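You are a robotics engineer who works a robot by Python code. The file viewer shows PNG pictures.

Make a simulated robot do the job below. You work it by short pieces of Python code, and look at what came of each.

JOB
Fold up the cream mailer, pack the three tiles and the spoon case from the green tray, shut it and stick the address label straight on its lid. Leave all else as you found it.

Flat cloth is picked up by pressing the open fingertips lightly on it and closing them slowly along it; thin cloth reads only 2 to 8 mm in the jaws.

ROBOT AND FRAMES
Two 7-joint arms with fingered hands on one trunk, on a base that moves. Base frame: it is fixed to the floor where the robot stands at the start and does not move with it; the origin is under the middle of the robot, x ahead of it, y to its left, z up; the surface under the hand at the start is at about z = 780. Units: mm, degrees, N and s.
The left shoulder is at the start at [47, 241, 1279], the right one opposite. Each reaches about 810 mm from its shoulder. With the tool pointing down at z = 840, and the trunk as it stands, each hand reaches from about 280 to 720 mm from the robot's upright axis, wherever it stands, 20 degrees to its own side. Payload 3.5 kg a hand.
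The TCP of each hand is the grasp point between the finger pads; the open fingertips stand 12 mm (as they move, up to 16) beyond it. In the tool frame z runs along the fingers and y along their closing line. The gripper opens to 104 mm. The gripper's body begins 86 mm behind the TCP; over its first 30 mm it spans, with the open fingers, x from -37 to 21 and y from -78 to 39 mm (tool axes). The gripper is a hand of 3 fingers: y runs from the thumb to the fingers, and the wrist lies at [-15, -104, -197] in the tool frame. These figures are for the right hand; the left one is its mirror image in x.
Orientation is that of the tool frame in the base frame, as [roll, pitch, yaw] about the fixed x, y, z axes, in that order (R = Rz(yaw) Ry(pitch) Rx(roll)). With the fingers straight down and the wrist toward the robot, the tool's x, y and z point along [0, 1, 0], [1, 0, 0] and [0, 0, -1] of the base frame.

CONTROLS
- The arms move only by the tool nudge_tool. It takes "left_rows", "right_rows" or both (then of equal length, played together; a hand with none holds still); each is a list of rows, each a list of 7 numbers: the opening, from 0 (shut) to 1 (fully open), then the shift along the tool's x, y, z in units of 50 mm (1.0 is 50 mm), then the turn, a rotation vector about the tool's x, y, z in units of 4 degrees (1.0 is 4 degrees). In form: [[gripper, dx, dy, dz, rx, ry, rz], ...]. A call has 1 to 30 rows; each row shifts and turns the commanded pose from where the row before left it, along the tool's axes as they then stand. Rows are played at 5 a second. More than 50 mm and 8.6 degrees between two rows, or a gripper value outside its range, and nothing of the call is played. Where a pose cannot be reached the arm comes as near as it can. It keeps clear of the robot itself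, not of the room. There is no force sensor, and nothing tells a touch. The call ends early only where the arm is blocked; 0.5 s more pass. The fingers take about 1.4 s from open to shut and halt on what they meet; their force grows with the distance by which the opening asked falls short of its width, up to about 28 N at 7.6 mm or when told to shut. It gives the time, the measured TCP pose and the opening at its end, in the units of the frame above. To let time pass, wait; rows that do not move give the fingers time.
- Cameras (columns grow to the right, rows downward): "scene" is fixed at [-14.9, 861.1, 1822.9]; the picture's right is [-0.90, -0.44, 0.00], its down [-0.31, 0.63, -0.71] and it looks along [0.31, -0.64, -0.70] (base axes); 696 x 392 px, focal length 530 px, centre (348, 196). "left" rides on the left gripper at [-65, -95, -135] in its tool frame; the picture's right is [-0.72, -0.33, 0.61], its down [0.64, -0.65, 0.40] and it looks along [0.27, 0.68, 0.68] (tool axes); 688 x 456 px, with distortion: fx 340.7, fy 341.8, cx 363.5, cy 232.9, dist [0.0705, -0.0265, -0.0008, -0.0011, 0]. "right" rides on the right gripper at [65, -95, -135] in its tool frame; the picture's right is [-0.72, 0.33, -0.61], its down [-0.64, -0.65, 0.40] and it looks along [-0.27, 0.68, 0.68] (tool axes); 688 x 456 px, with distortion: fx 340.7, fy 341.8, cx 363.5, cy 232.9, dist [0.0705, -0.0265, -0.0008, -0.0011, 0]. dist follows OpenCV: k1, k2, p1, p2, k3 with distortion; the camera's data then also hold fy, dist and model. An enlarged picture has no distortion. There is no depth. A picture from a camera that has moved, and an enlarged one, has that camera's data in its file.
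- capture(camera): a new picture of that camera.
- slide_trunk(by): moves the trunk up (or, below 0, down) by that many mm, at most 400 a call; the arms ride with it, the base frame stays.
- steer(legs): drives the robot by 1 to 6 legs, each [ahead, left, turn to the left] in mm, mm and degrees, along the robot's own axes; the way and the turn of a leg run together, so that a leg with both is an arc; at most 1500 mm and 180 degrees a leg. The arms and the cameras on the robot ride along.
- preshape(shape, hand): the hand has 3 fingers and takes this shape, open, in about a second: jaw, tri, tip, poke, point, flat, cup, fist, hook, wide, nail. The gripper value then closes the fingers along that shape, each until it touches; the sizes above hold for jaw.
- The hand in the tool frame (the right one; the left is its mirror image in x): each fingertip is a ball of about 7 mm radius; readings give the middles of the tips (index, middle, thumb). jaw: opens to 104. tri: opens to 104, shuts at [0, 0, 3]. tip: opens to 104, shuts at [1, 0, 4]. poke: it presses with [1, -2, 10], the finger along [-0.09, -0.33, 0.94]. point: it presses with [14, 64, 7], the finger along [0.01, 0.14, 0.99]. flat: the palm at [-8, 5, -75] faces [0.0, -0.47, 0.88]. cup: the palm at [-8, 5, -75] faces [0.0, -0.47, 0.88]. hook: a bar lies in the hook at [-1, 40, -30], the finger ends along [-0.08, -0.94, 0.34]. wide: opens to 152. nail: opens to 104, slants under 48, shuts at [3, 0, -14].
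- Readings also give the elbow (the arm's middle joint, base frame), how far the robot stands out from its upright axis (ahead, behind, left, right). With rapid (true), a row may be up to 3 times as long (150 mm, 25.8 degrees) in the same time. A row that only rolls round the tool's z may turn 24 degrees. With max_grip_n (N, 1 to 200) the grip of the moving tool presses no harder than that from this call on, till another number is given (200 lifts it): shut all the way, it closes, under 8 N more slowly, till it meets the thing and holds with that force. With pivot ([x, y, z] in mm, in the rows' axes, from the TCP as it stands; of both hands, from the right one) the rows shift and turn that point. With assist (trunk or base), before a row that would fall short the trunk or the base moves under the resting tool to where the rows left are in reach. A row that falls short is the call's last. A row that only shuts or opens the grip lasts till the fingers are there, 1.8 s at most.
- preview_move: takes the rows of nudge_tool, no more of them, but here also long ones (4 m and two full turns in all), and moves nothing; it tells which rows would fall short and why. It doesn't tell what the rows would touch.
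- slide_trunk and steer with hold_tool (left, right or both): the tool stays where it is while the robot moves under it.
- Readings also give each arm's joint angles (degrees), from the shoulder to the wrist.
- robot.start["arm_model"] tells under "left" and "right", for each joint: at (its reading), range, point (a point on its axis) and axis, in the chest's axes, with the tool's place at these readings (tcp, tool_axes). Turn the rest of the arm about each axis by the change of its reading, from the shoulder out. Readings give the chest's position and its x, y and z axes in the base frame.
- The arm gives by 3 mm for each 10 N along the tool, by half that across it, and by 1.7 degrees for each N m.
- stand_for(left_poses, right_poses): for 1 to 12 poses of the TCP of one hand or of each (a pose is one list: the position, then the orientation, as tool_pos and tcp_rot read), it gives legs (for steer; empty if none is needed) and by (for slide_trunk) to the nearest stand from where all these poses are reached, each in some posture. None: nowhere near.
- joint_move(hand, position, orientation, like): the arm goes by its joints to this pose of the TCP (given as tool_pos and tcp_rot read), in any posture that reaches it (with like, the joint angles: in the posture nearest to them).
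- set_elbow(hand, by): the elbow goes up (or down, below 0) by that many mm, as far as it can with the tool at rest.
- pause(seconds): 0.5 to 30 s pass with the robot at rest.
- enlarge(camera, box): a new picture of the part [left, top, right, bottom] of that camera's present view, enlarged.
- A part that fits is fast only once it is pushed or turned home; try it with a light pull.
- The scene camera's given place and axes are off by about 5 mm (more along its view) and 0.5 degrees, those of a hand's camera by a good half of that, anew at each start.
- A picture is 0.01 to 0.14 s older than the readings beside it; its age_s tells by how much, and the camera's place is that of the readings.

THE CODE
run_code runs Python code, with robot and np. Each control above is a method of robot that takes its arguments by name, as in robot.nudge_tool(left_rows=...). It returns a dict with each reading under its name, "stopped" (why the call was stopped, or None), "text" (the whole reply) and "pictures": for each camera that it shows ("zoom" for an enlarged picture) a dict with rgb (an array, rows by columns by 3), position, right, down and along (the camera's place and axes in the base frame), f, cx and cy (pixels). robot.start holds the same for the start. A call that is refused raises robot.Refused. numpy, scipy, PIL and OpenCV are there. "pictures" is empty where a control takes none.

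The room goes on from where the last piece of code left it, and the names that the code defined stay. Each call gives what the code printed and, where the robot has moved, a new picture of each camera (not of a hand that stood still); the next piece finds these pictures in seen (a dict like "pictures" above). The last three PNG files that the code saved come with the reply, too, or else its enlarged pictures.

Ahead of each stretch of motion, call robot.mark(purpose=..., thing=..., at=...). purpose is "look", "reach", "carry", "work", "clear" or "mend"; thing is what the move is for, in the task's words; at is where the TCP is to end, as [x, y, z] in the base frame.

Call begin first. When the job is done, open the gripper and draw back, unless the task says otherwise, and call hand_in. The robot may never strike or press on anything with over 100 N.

Request:
begin()

```text
The code runs in /workdir/runs/start0.
t: 0.0
left_tool_pos: [382.3, 148.9, 1006.6]
left_tcp_rot: [-180.0, 0.0, 90.1]
left_width: 103.7
left_shape: jaw
left_fingertips: [[-6.2, 58.6, 3.1], [11.1, 59.1, 4.5], [-0.3, -58.6, 2.2]]
left_joint angles: [13.6, 2.6, -20.8, 139.9, -8.0, -112.7, 16.6]
left_elbow: [122.3, 243.8, 984.0]
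right_tool_pos: [286.9, -501.0, 968.1]
right_tcp_rot: [-180.0, 0.0, 90.0]
right_width: 103.9
right_shape: jaw
right_fingertips: [[6.3, 58.1, 2.5], [-10.9, 58.5, 4.0], [-0.5, -59.3, 1.7]]
right_joint angles: [-17.4, 26.8, 52.9, 122.9, 55.4, -88.6, -20.6]
right_elbow: [-30.9, -396.6, 1031.5]
trunk travel left (down, up): [-374.0, 380.0]
robot x, y, heading: [0.7, 4.6, 0.2]
stands out: [458.0, 240.0, 307.0, 563.0]
chest position: [27.4, 0.0, 1280.7]
chest axes: [[0.9971, 0.0, -0.0758], [0.0, 1.0, 0.0], [0.0758, 0.0, 0.9971]]
at 0 s; pictures: scene, right, left
```

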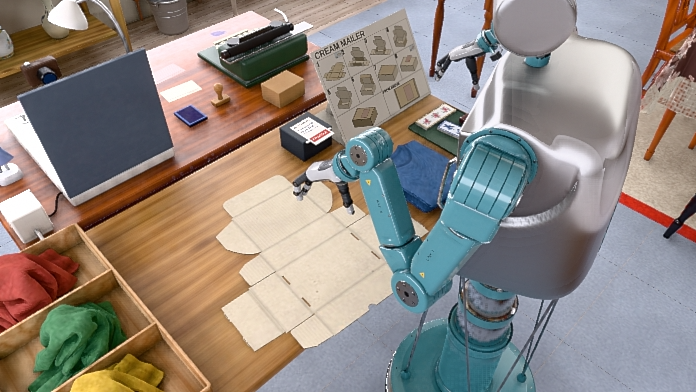

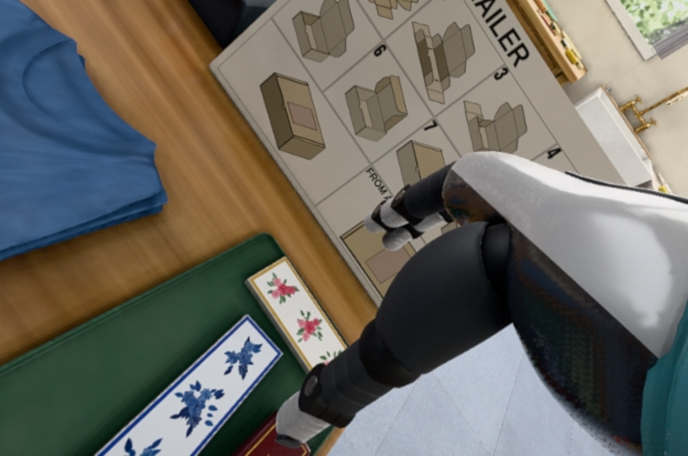

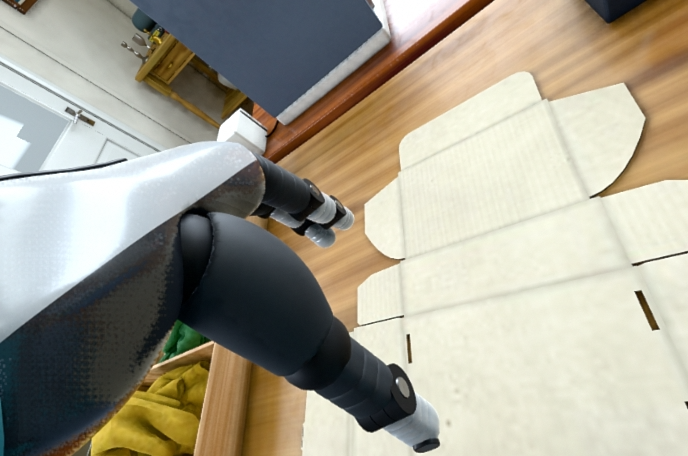

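```python
from PIL import Image
import cv2
print(robot.start.keys())
print(robot.start['arm_model'])
for k,v in robot.start['pictures'].items():
    print(k,{a:b for a,b in v.items() if a!='rgb'})
def save(p,name):
    Image.fromarray(p['rgb']).save(name)
r=robot.enlarge(camera='scene',box=[300,0,450,150]); z1=r['pictures']['zoom']; save(z1,'a.png'); print(z1['rgb'].shape,{a:b for a,b in z1.items() if a!='rgb'})
r=robot.enlarge(camera='scene',box=[200,160,420,360]); z2=r['pictures']['zoom']; save(z2,'b.png')
r=robot.enlarge(camera='right',box=[200,0,600,300]); z3=r['pictures']['zoom']; save(z3,'c.png')
```

```text
dict_keys(['stopped', 'text', 't', 'left_tool_pos', 'left_tcp_rot', 'left_width', 'left_shape', 'left_fingertips', 'left_joint angles', 'left_elbow', 'right_tool_pos', 'right_tcp_rot', 'right_width', 'right_shape', 'right_fingertips', 'right_joint angles', 'right_elbow', 'trunk travel left (down, up)', 'robot x, y, heading', 'stands out', 'chest position', 'chest axes', 'pictures', 'arm_model'])
{'left': {'at': [13.6, 2.58, -20.8, 139.87, -7.98, -112.74, 16.57], 'range': [[-66.0, 170.0], [-23.0, 147.0], [-147.0, 147.0], [2.0, 144.0], [-164.0, 164.0], [-115.0, 115.0], [-172.0, 172.0]], 'point': [[20.0, 173.5, 0.0], [20.0, 240.5, 0.0], [41.3, 244.6, -87.9], [117.1, 243.9, -287.0], [177.9, 213.5, -222.6], [255.2, 163.7, -57.1], [291.5, 163.7, -98.4]], 'axis': [[0.0, -1.0, 0.0], [0.9719, 0.0, 0.2352], [-0.235, -0.045, 0.971], [-0.3352, -0.9339, -0.1244], [-0.4083, 0.263, -0.8741], [-0.2141, -0.9585, -0.1884], [-0.6606, 0.0, 0.7508]], 'slides': [False, False, False, False, False, False, False], 'tcp': [374.2, 148.6, -245.9], 'tool_axes': [[0.0, 1.0, 0.0], [0.9971, 0.0, 0.0757], [0.0757, 0.0, -0.9971]]}, 'right': {'at': [-17.38, 26.8, 52.92, 122.94, 55.42, -88.64, -20.65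], 'range': [[-66.0, 170.0], [-23.0, 147.0], [-147.0, 147.0], [2.0, 144.0], [-164.0, 164.0], [-115.0, 115.0], [-172.0, 172.0]], 'point': [[20.0, -173.5, 0.0], [20.0, -240.5, 0.0], [-4.1, -281.3, -77.1], [-40.8, -397.0, -252.2], [27.4, -450.4, -216.8], [163.3, -517.1, -103.2], [199.7, -517.1, -144.4]], 'axis': [[0.0, -1.0, 0.0], [-0.9543, 0.0, 0.2987], [-0.2667, -0.4508, -0.8519], [-0.6802, -0.5382, 0.4977], [0.718, -0.3525, 0.6001], [-0.2646, -0.9358, -0.2331], [0.6606, 0.0003, -0.7508]], 'slides': [False, False, False, False, False, False, False], 'tcp': [282.4, -501.9, -291.9], 'tool_axes': [[-0.0002, 1.0, 0.0002], [0.9971, 0.0001, 0.0757], [0.0757, 0.0002, -0.9971]]}}
scene {'position': array([ -14.9,  861.1, 1822.9]), 'right': array([-0.8966, -0.4429,  0.    ]), 'down': array([-0.3115,  0.6306, -0.7109]), 'along': array([ 0.3148, -0.6373, -0.7033]), 'f': 529.6, 'cx': 348.0, 'cy': 196.0, 'age_s': 0.077}
right {'position': array([ 192.4, -437.8, 1102. ]), 'right': array([ 0.3258, -0.7204,  0.6121]), 'down': array([-0.6536, -0.6395, -0.4048]), 'along': array([ 0.6832, -0.2682, -0.6793]), 'f': 340.7, 'cx': 363.5, 'cy': 232.9, 'fy': 341.8, 'dist': array([ 0.0705, -0.0265, -0.0008, -0.0011,  0.    ]), 'model': 'radial', 'age_s': 0.05}
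left {'position': array([ 288.6,   84.4, 1140.4]), 'right': array([-0.3267, -0.7193, -0.6131]), 'down': array([-0.6524,  0.6411, -0.4045]), 'along': array([ 0.6839,  0.2677, -0.6786]), 'f': 340.7, 'cx': 363.5, 'cy': 232.9, 'fy': 341.8, 'dist': array([ 0.0705, -0.0265, -0.0008, -0.0011,  0.    ]), 'model': 'radial', 'age_s': 0.029}
(392, 696, 3) {'position': array([ -14.9,  861.1, 1822.9]), 'right': array([-0.8966, -0.4429,  0.    ]), 'down': array([-0.3115,  0.6306, -0.7109]), 'along': array([ 0.3148, -0.6373, -0.7033]), 'f': 1384.1, 'cx': 277.4, 'cy': 512.2, 'age_s': 0.077}
at 0 s; pictures: a.png, b.png, c.png
```

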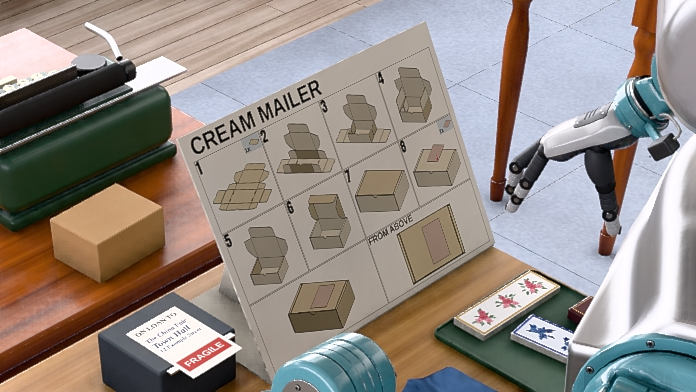

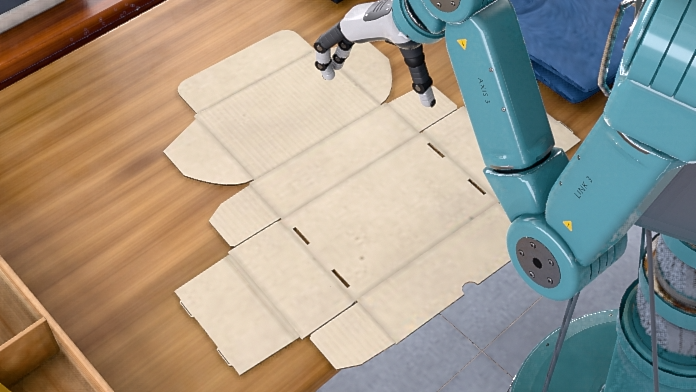

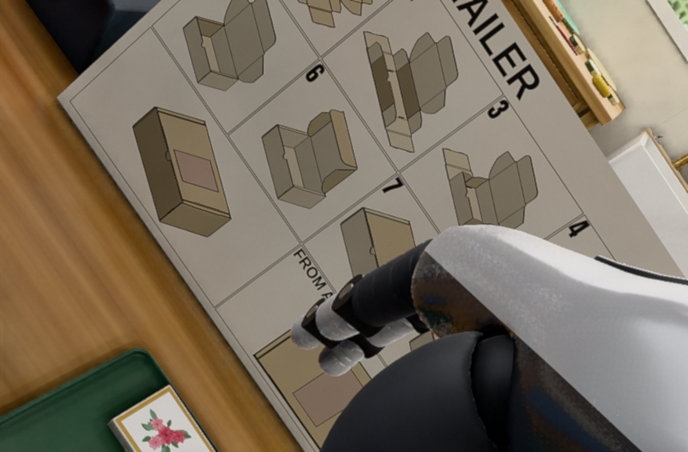

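```python
def zoom(cam,box,name=None,scale=1):
    r=robot.enlarge(camera=cam,box=box); z=r['pictures']['zoom']
    if name:
        im=Image.fromarray(z['rgb'])
        if scale!=1: im=im.resize((int(im.width*scale),int(im.height*scale)),Image.LANCZOS)
        im.save(name)
    return z
zc1=zoom('scene',[310,25,426,90],'a.png',2)
zc2=zoom('scene',[320,75,436,140],'b.png',2)
zc3=zoom('right',[330,0,560,150],'c.png',2)
```

```text
at 0 s; pictures: a.png, b.png, c.png
```

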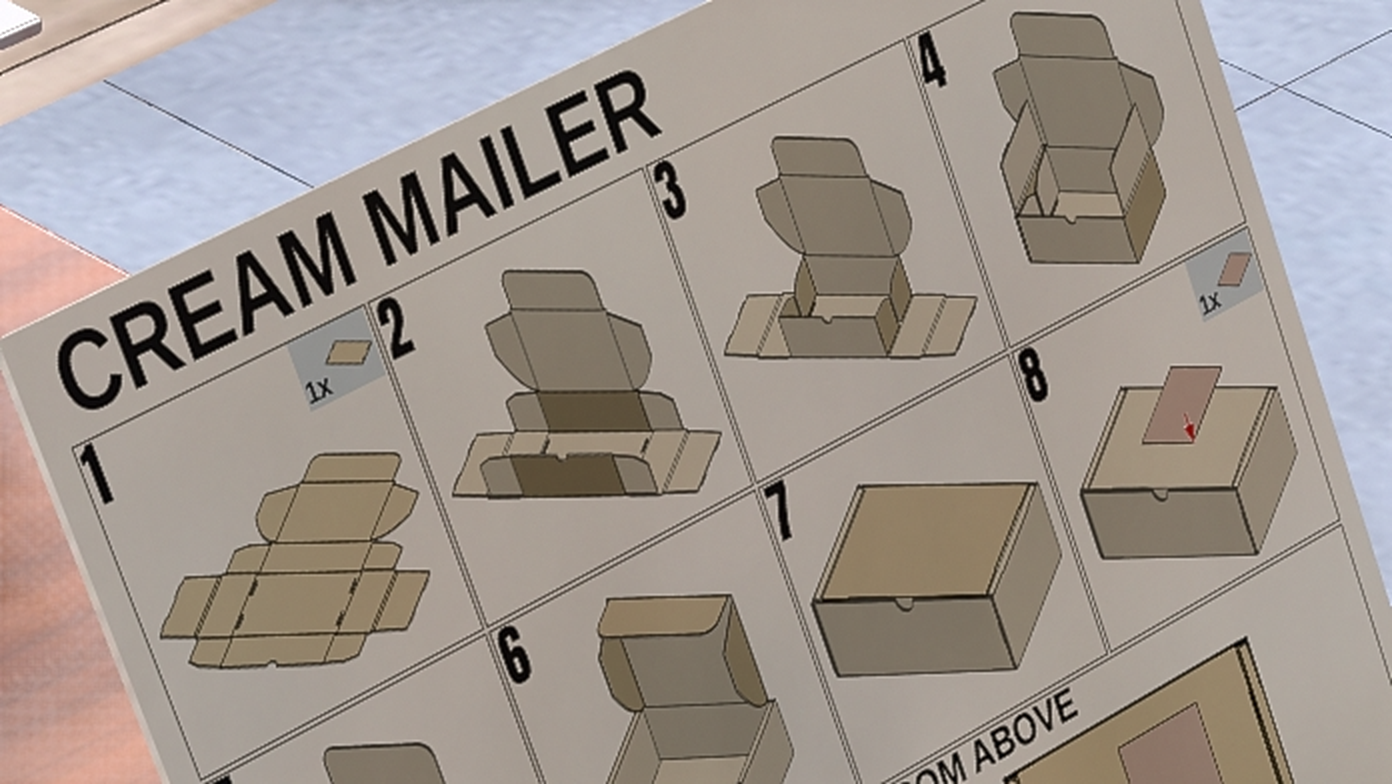

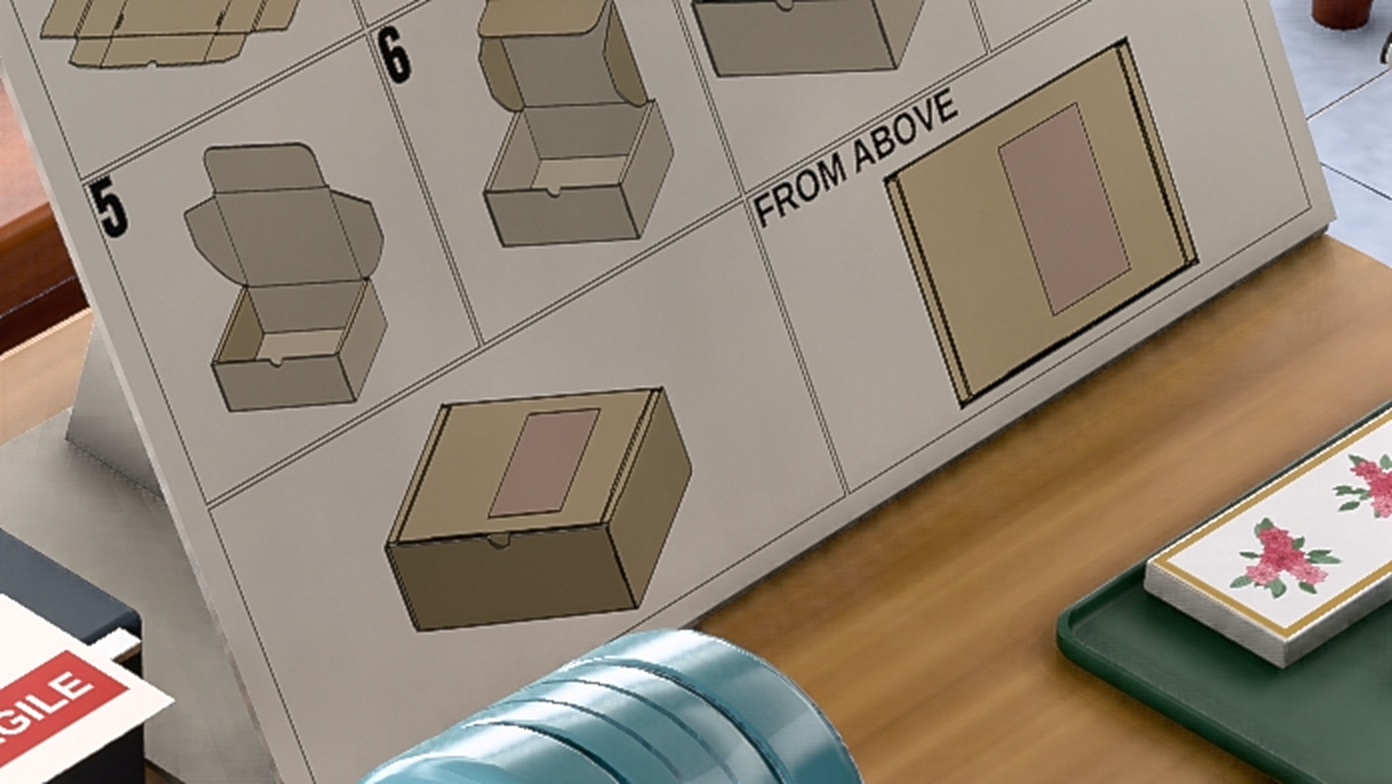

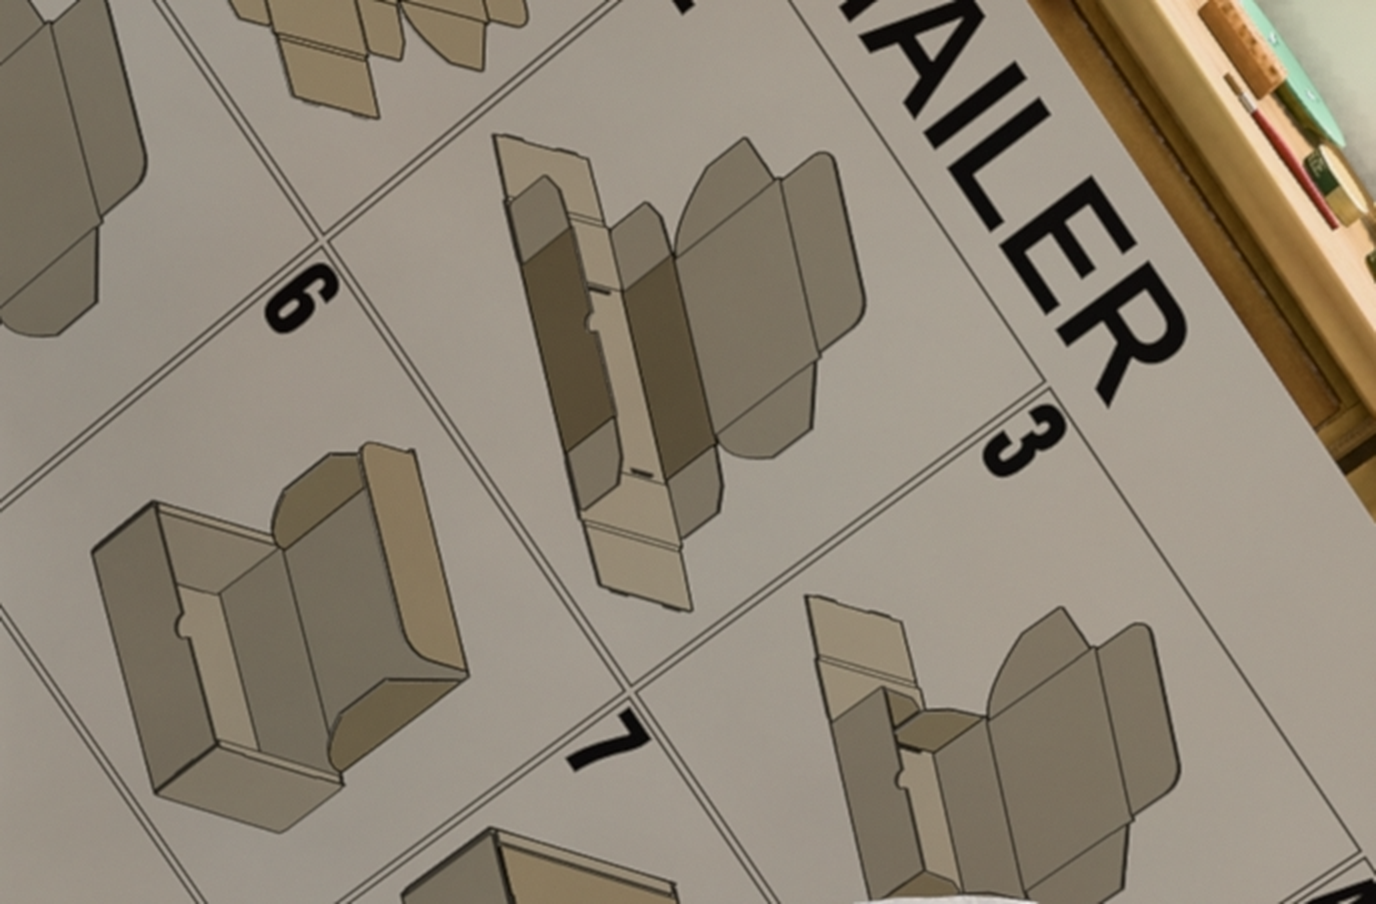

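```python
def ray(p,u,v):
    fy=p.get('fy',p['f'])
    if p.get('dist') is not None and np.any(np.array(p['dist'])!=0):
        K=np.array([[p['f'],0,p['cx']],[0,fy,p['cy']],[0,0,1.]])
        x,y=cv2.undistortPoints(np.array([[[u,v]]],float),K,np.array(p['dist'],float))[0,0]
    else:
        x=(u-p['cx'])/p['f']; y=(v-p['cy'])/fy
    d=x*np.array(p['right'])+y*np.array(p['down'])+np.array(p['along'])
    return np.array(p['position'],float),d/np.linalg.norm(d)
def hit(p,u,v,z=780):
    o,d=ray(p,u,v); return o+d*(z-o[2])/d[2]
def proj(p,P):
    P=np.asarray(P,float); D=P-np.array(p['position'])
    zz=D@np.array(p['along']); x=D@np.array(p['right'])/zz; y=D@np.array(p['down'])/zz
    if p.get('dist') is not None:
        k1,k2,p1,p2,k3=p['dist']; r2=x*x+y*y; s=1+k1*r2+k2*r2*r2+k3*r2**3
        bad=r2>2.2
        x,y=x*s+2*p1*x*y+p2*(r2+2*x*x), y*s+p1*(r2+2*y*y)+2*p2*x*y
        x=np.where(bad,1e3,x)
    x=np.where(zz<=0,1e3,x)
    return np.stack([p['f']*x+p['cx'],p.get('fy',p['f'])*y+p['cy']],-1)
def tri(obs):
    A=np.zeros((3,3));b=np.zeros(3);R=[]
    for p,u,v in obs:
        o,d=ray(p,u,v);M=np.eye(3)-np.outer(d,d);A+=M;b+=M@o;R.append((o,M))
    X=np.linalg.solve(A,b)
    return X,[round(float(np.linalg.norm(M@(X-o))),1) for o,M in R]
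def ortho(p,x0,x1,y0,y1,z=780,s=2,name=None,grid=50):
    # up = +x, left = +y
    xs=x1-np.arange(int((x1-x0)*s))/s; ys=y1-np.arange(int((y1-y0)*s))/s
    X,Y=np.meshgrid(xs,ys,indexing='ij')
    uv=proj(p,np.stack([X,Y,np.full_like(X,z)],-1)).astype(np.float32)
    im=cv2.remap(p['rgb'],uv[...,0],uv[...,1],cv2.INTER_CUBIC)
    if grid:
        ov=im.copy()
        for x in range(int(np.ceil(x0/grid)*grid),int(x1)+1,grid):
            r=int((x1-x)*s); cv2.line(ov,(0,r),(im.shape[1],r),(255,0,0),1); cv2.putText(im,str(x),(2,r-2),0,0.45,(255,0,0),1);cv2.putText(ov,str(x),(2,r-2),0,0.45,(255,0,0),1)
        for y in range(int(np.ceil(y0/grid)*grid),int(y1)+1,grid):
            c=int((y1-y)*s); cv2.line(ov,(c,0),(c,im.shape[0]),(255,0,0),1); cv2.putText(im,str(y),(c+2,12),0,0.45,(255,0,0),1);cv2.putText(ov,str(y),(c+2,12),0,0.45,(255,0,0),1)
        im=cv2.addWeighted(im,0.7,ov,0.3,0)
    if name: Image.fromarray(im).save(name)
    return im
S0=robot.start['pictures']
ortho(S0['scene'],100,900,-750,750,s=1,name='a.png',grid=100)
ortho(z2,150,700,-150,500,s=2,name='b.png')
ortho(S0['left'],150,700,-150,500,s=2,name='c.png')
```

```text
at 0 s; pictures: a.png, b.png, c.png
```

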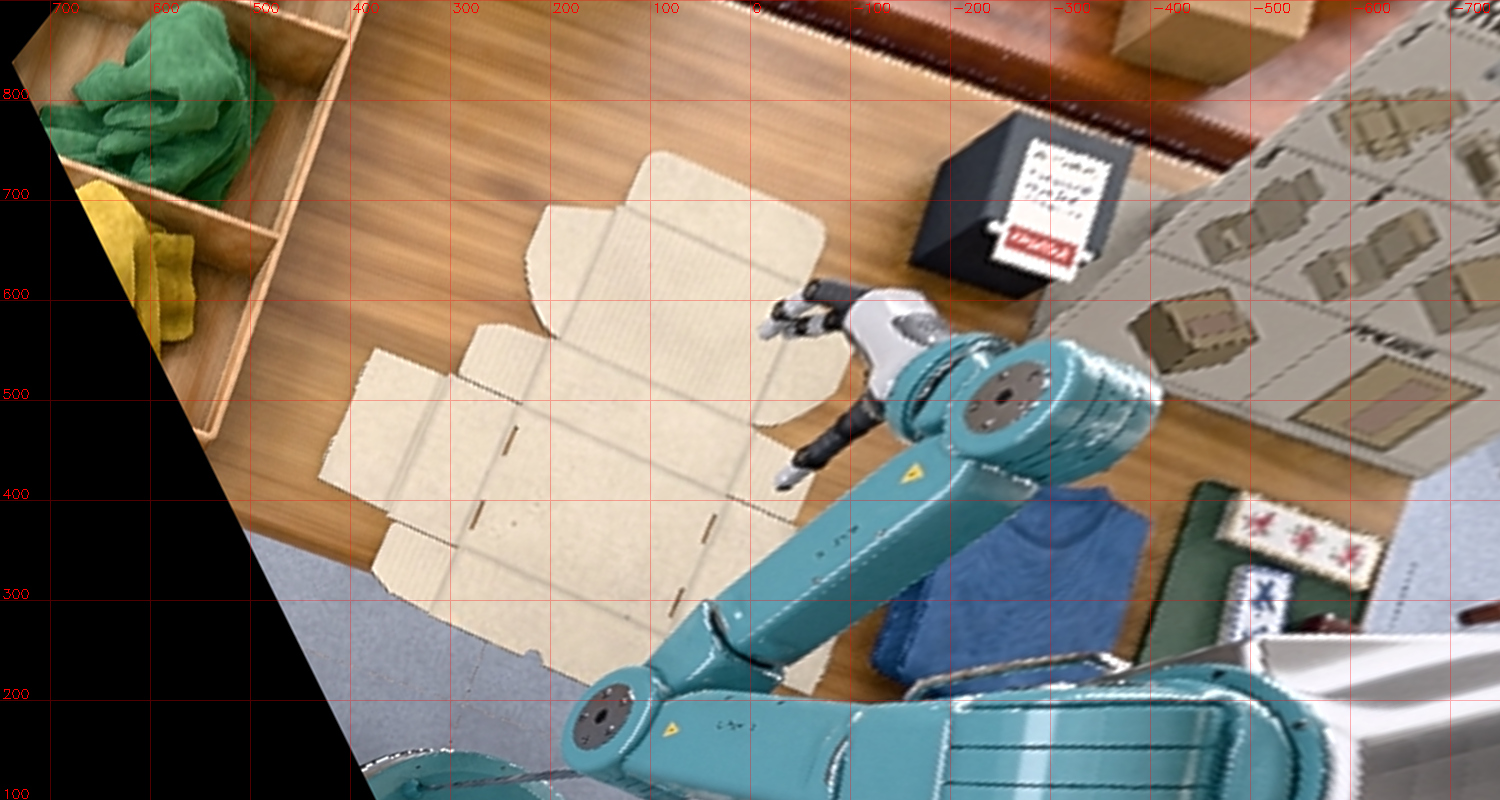

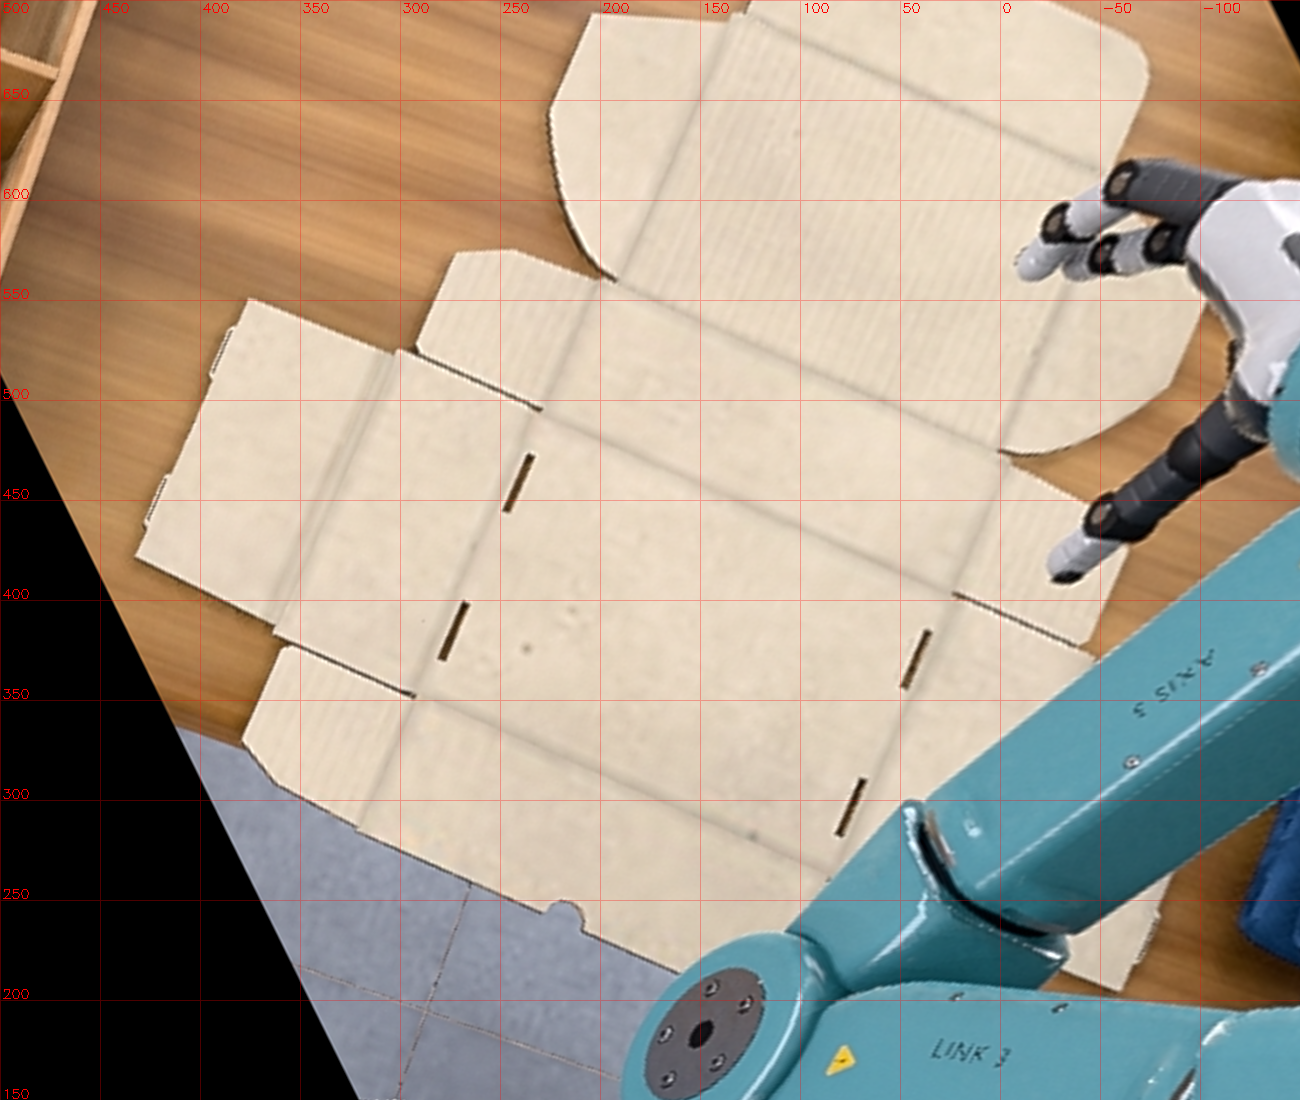

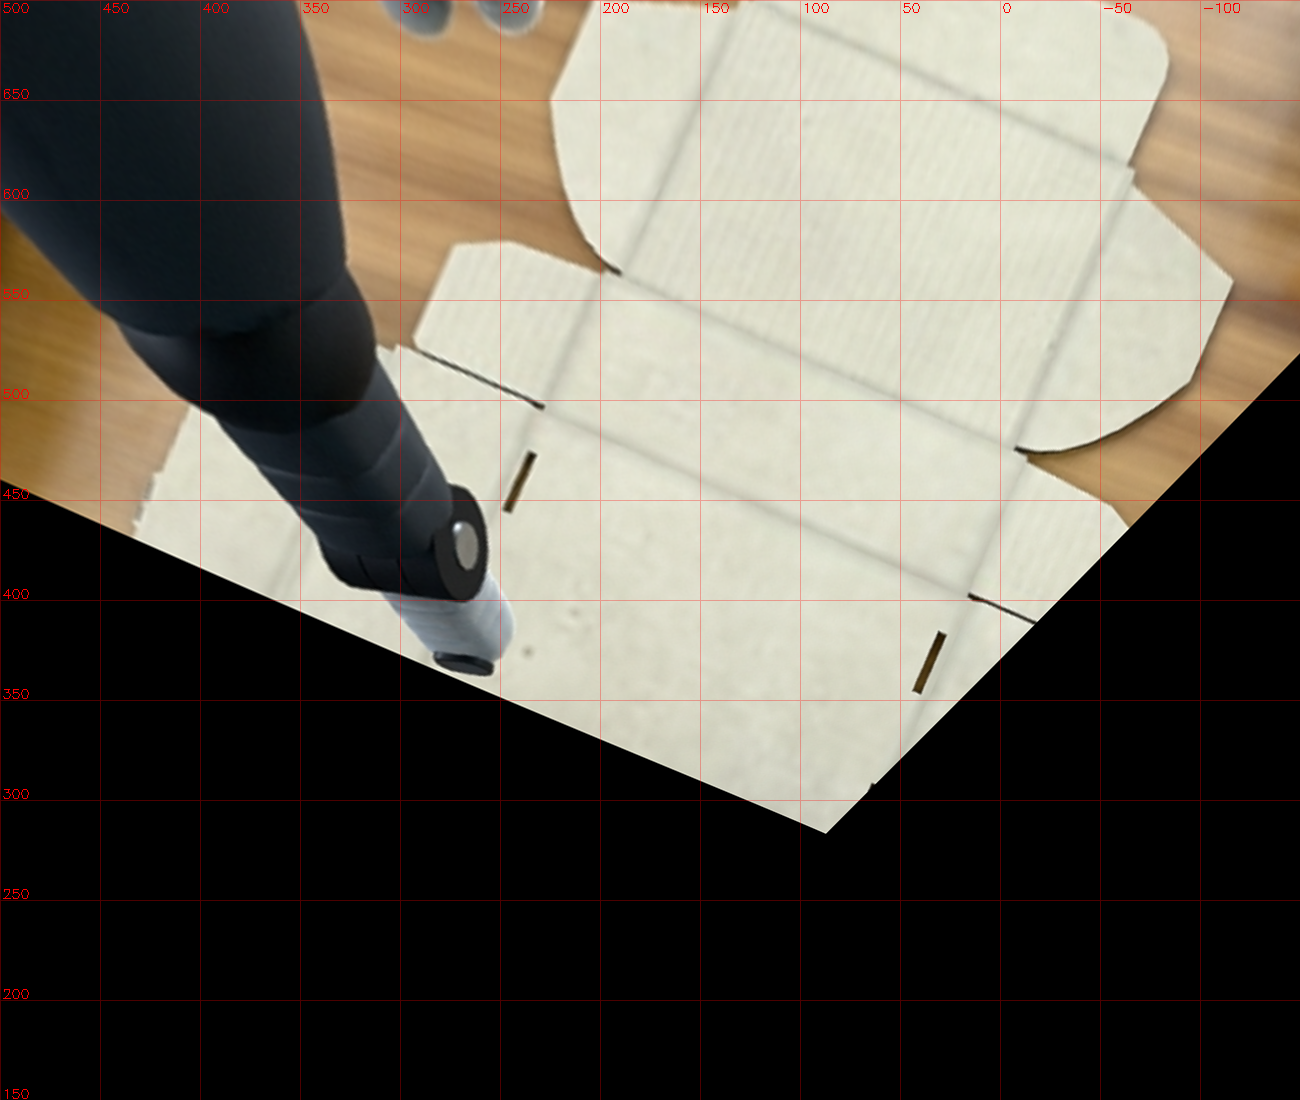

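```python
tiles=[]
for (l,t) in [(210,165),(290,165),(210,220),(290,220),(210,275),(290,275),(240,300),(350,200),(350,255)]:
    tiles.append(zoom('scene',[l,t,l+116,t+65]))
def mosaic(ps,O,ang,u0,u1,v0,v1,z,s=2,name=None,grid=50):
    # box frame: v up (away), u right ; O origin, ang = heading of v axis (deg)
    a=np.radians(ang); ev=np.array([np.cos(a),np.sin(a),0]); eu=np.array([np.sin(a),-np.cos(a),0])
    vs=v1-np.arange(int((v1-v0)*s))/s; us=u0+np.arange(int((u1-u0)*s))/s
    V,U=np.meshgrid(vs,us,indexing='ij')
    P=np.array([O[0],O[1],z])+U[...,None]*eu+V[...,None]*ev
    im=np.zeros(V.shape+(3,),np.uint8)
    for p in ps:
        uv=proj(p,P).astype(np.float32); H,W=p['rgb'].shape[:2]
        m=(uv[...,0]>1)&(uv[...,0]<W-2)&(uv[...,1]>1)&(uv[...,1]<H-2)
        w=cv2.remap(p['rgb'],uv[...,0],uv[...,1],cv2.INTER_CUBIC); im[m]=w[m]
    if grid:
        ov=im.copy()
        for v in range(int(np.ceil(v0/grid)*grid),int(v1)+1,grid):
            r=int((v1-v)*s); cv2.line(ov,(0,r),(im.shape[1],r),(255,0,0),1)
            for q in (im,ov): cv2.putText(q,str(v),(2,r-2),0,0.45,(255,0,0),1)
        for u in range(int(np.ceil(u0/grid)*grid),int(u1)+1,grid):
            c=int((u-u0)*s); cv2.line(ov,(c,0),(c,im.shape[0]),(255,0,0),1)
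            for q in (im,ov): cv2.putText(q,str(u),(c+2,12),0,0.45,(255,0,0),1)
        im=cv2.addWeighted(im,0.75,ov,0.25,0)
    if name: Image.fromarray(im).save(name)
    return im
mosaic([S0['scene']]+tiles,(378,157),-23.7,-300,300,-180,400,783,s=2.4,name='a.png')
lt=[zoom('left',b) for b in ([340,50,688,280],[340,225,688,456],[280,225,500,456])]
mosaic([S0['left']]+lt,(378,157),-23.7,-300,300,-180,400,783,s=2.4,name='b.png')
```

```text
at 0 s; pictures: a.png, b.png
```

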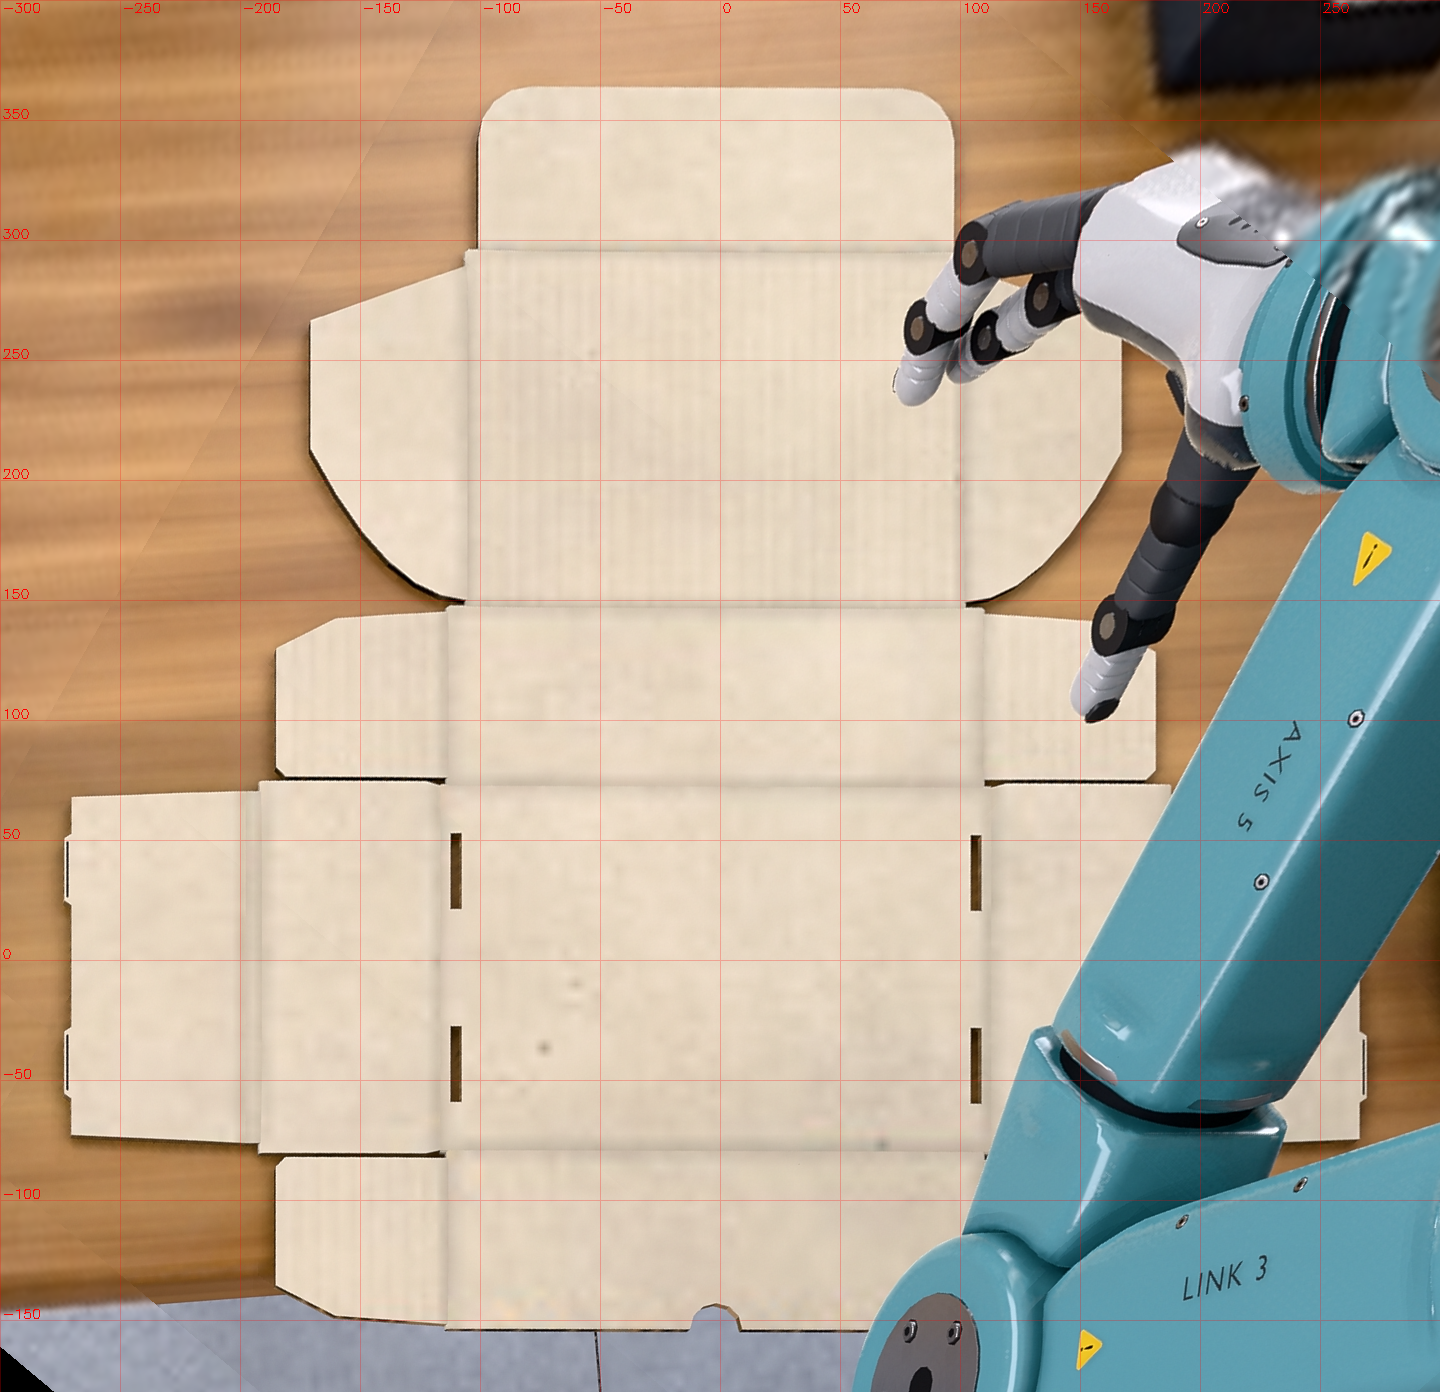

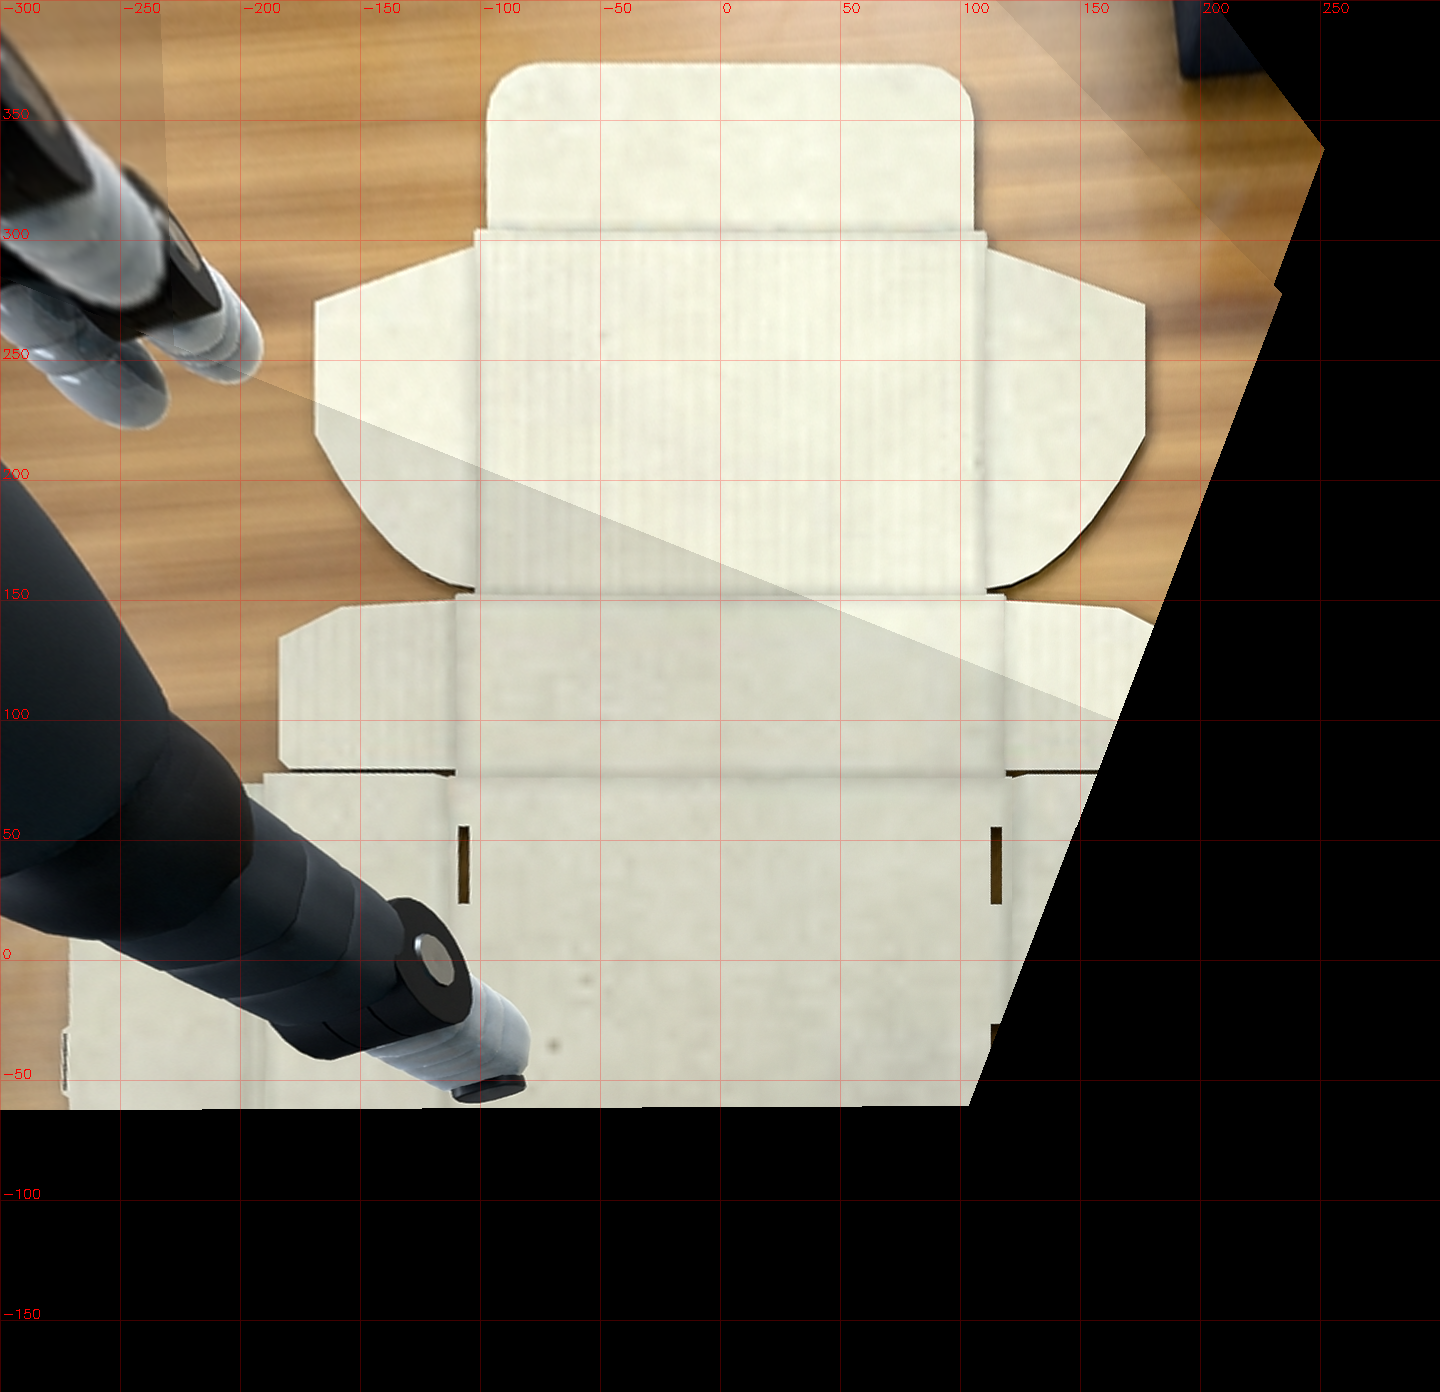

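```python
zh=zoom('scene',[280,130,420,225],'a.png',2)
zr=zoom('scene',[410,20,526,110],'b.png',2)
zl=zoom('scene',[255,100,371,165],'c.png',2)
```

```text
at 0 s; pictures: a.png, b.png, c.png
```

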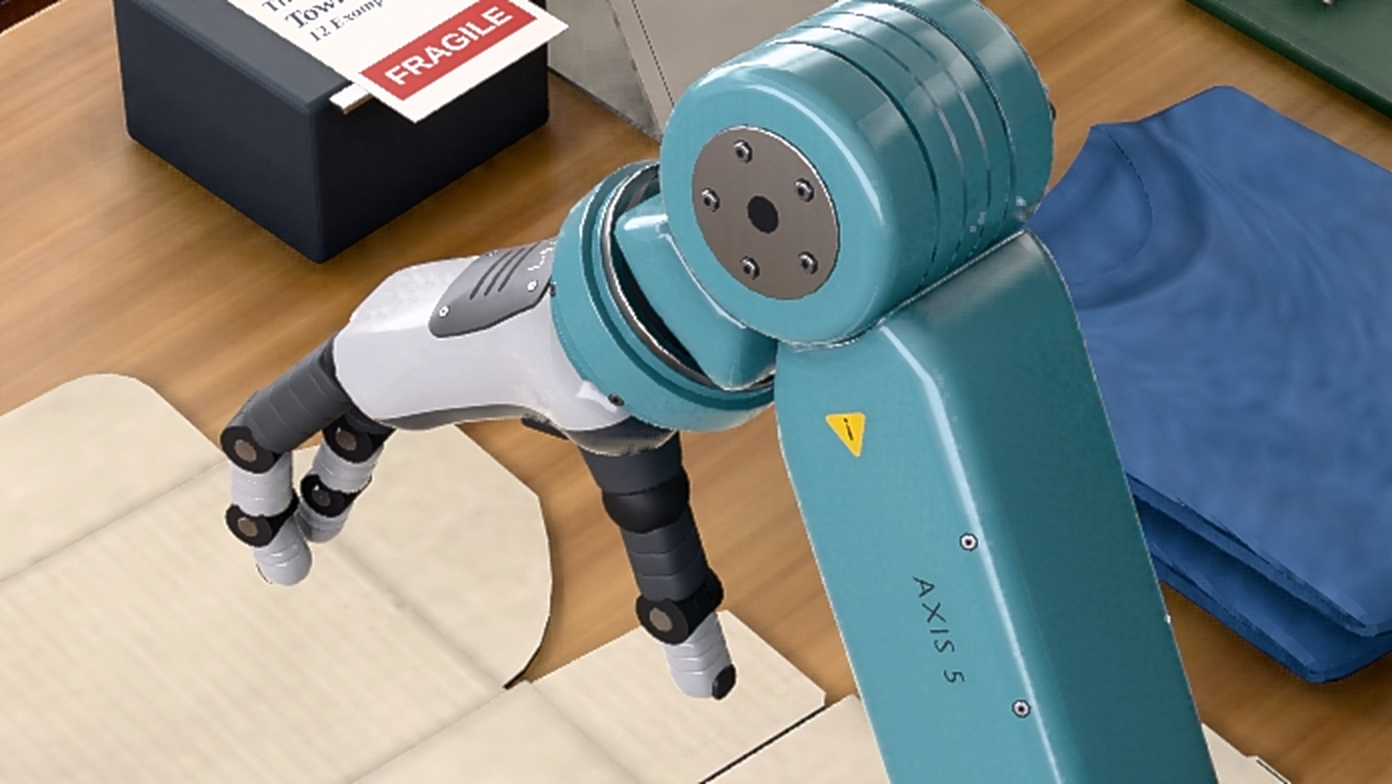

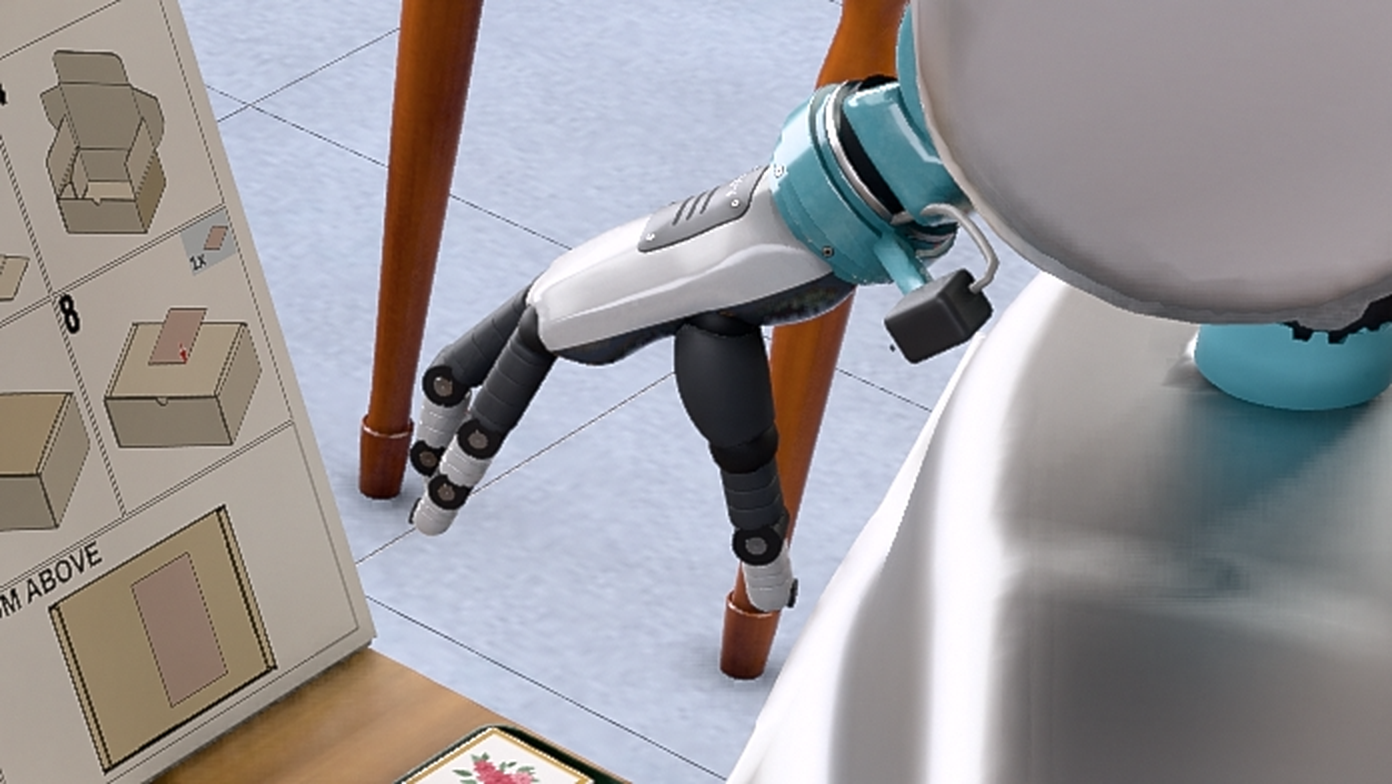

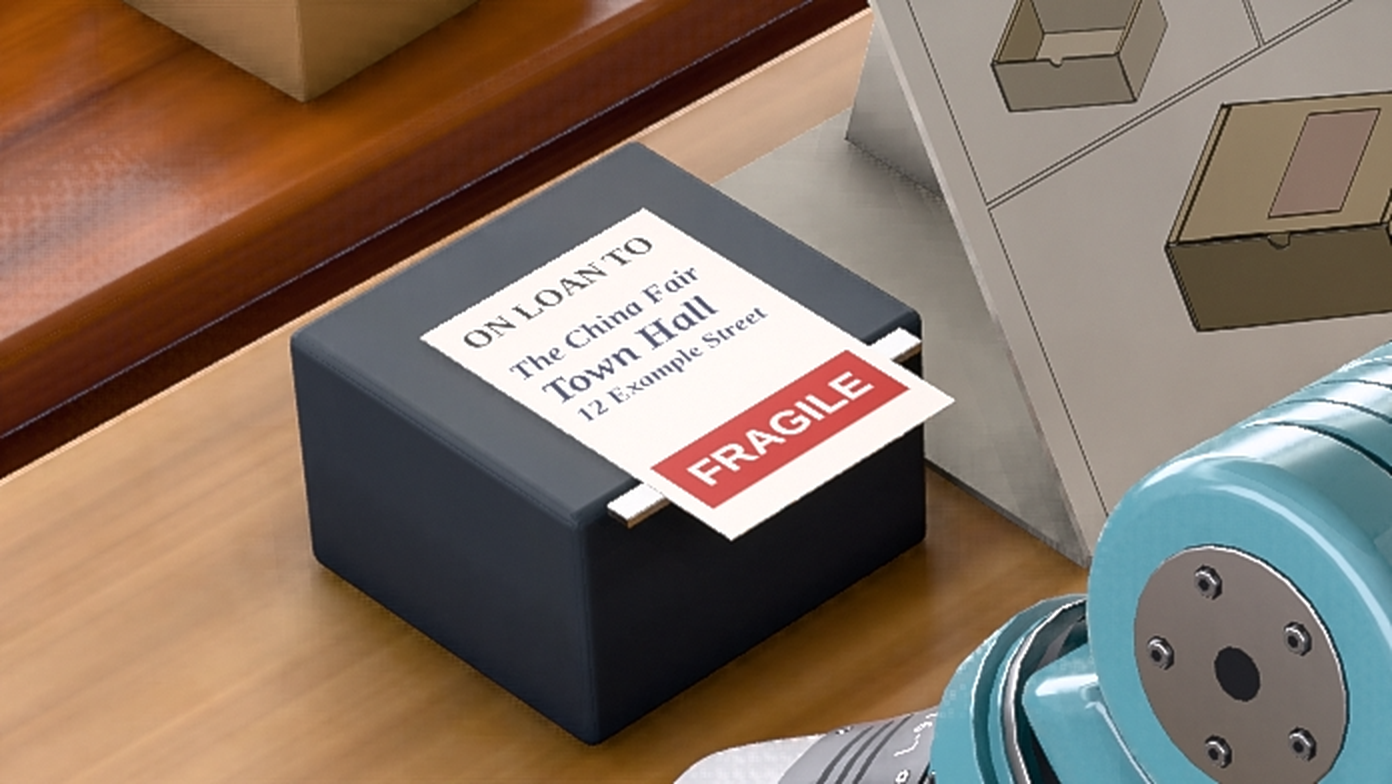

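```python
zt=zoom('scene',[390,90,506,155],'a.png',2)
ze=zoom('scene',[212,290,300,356],'b.png',2)
zt2=zoom('right',[0,200,400,456],'c.png',2)
```

```text
at 0 s; pictures: a.png, b.png, c.png
```

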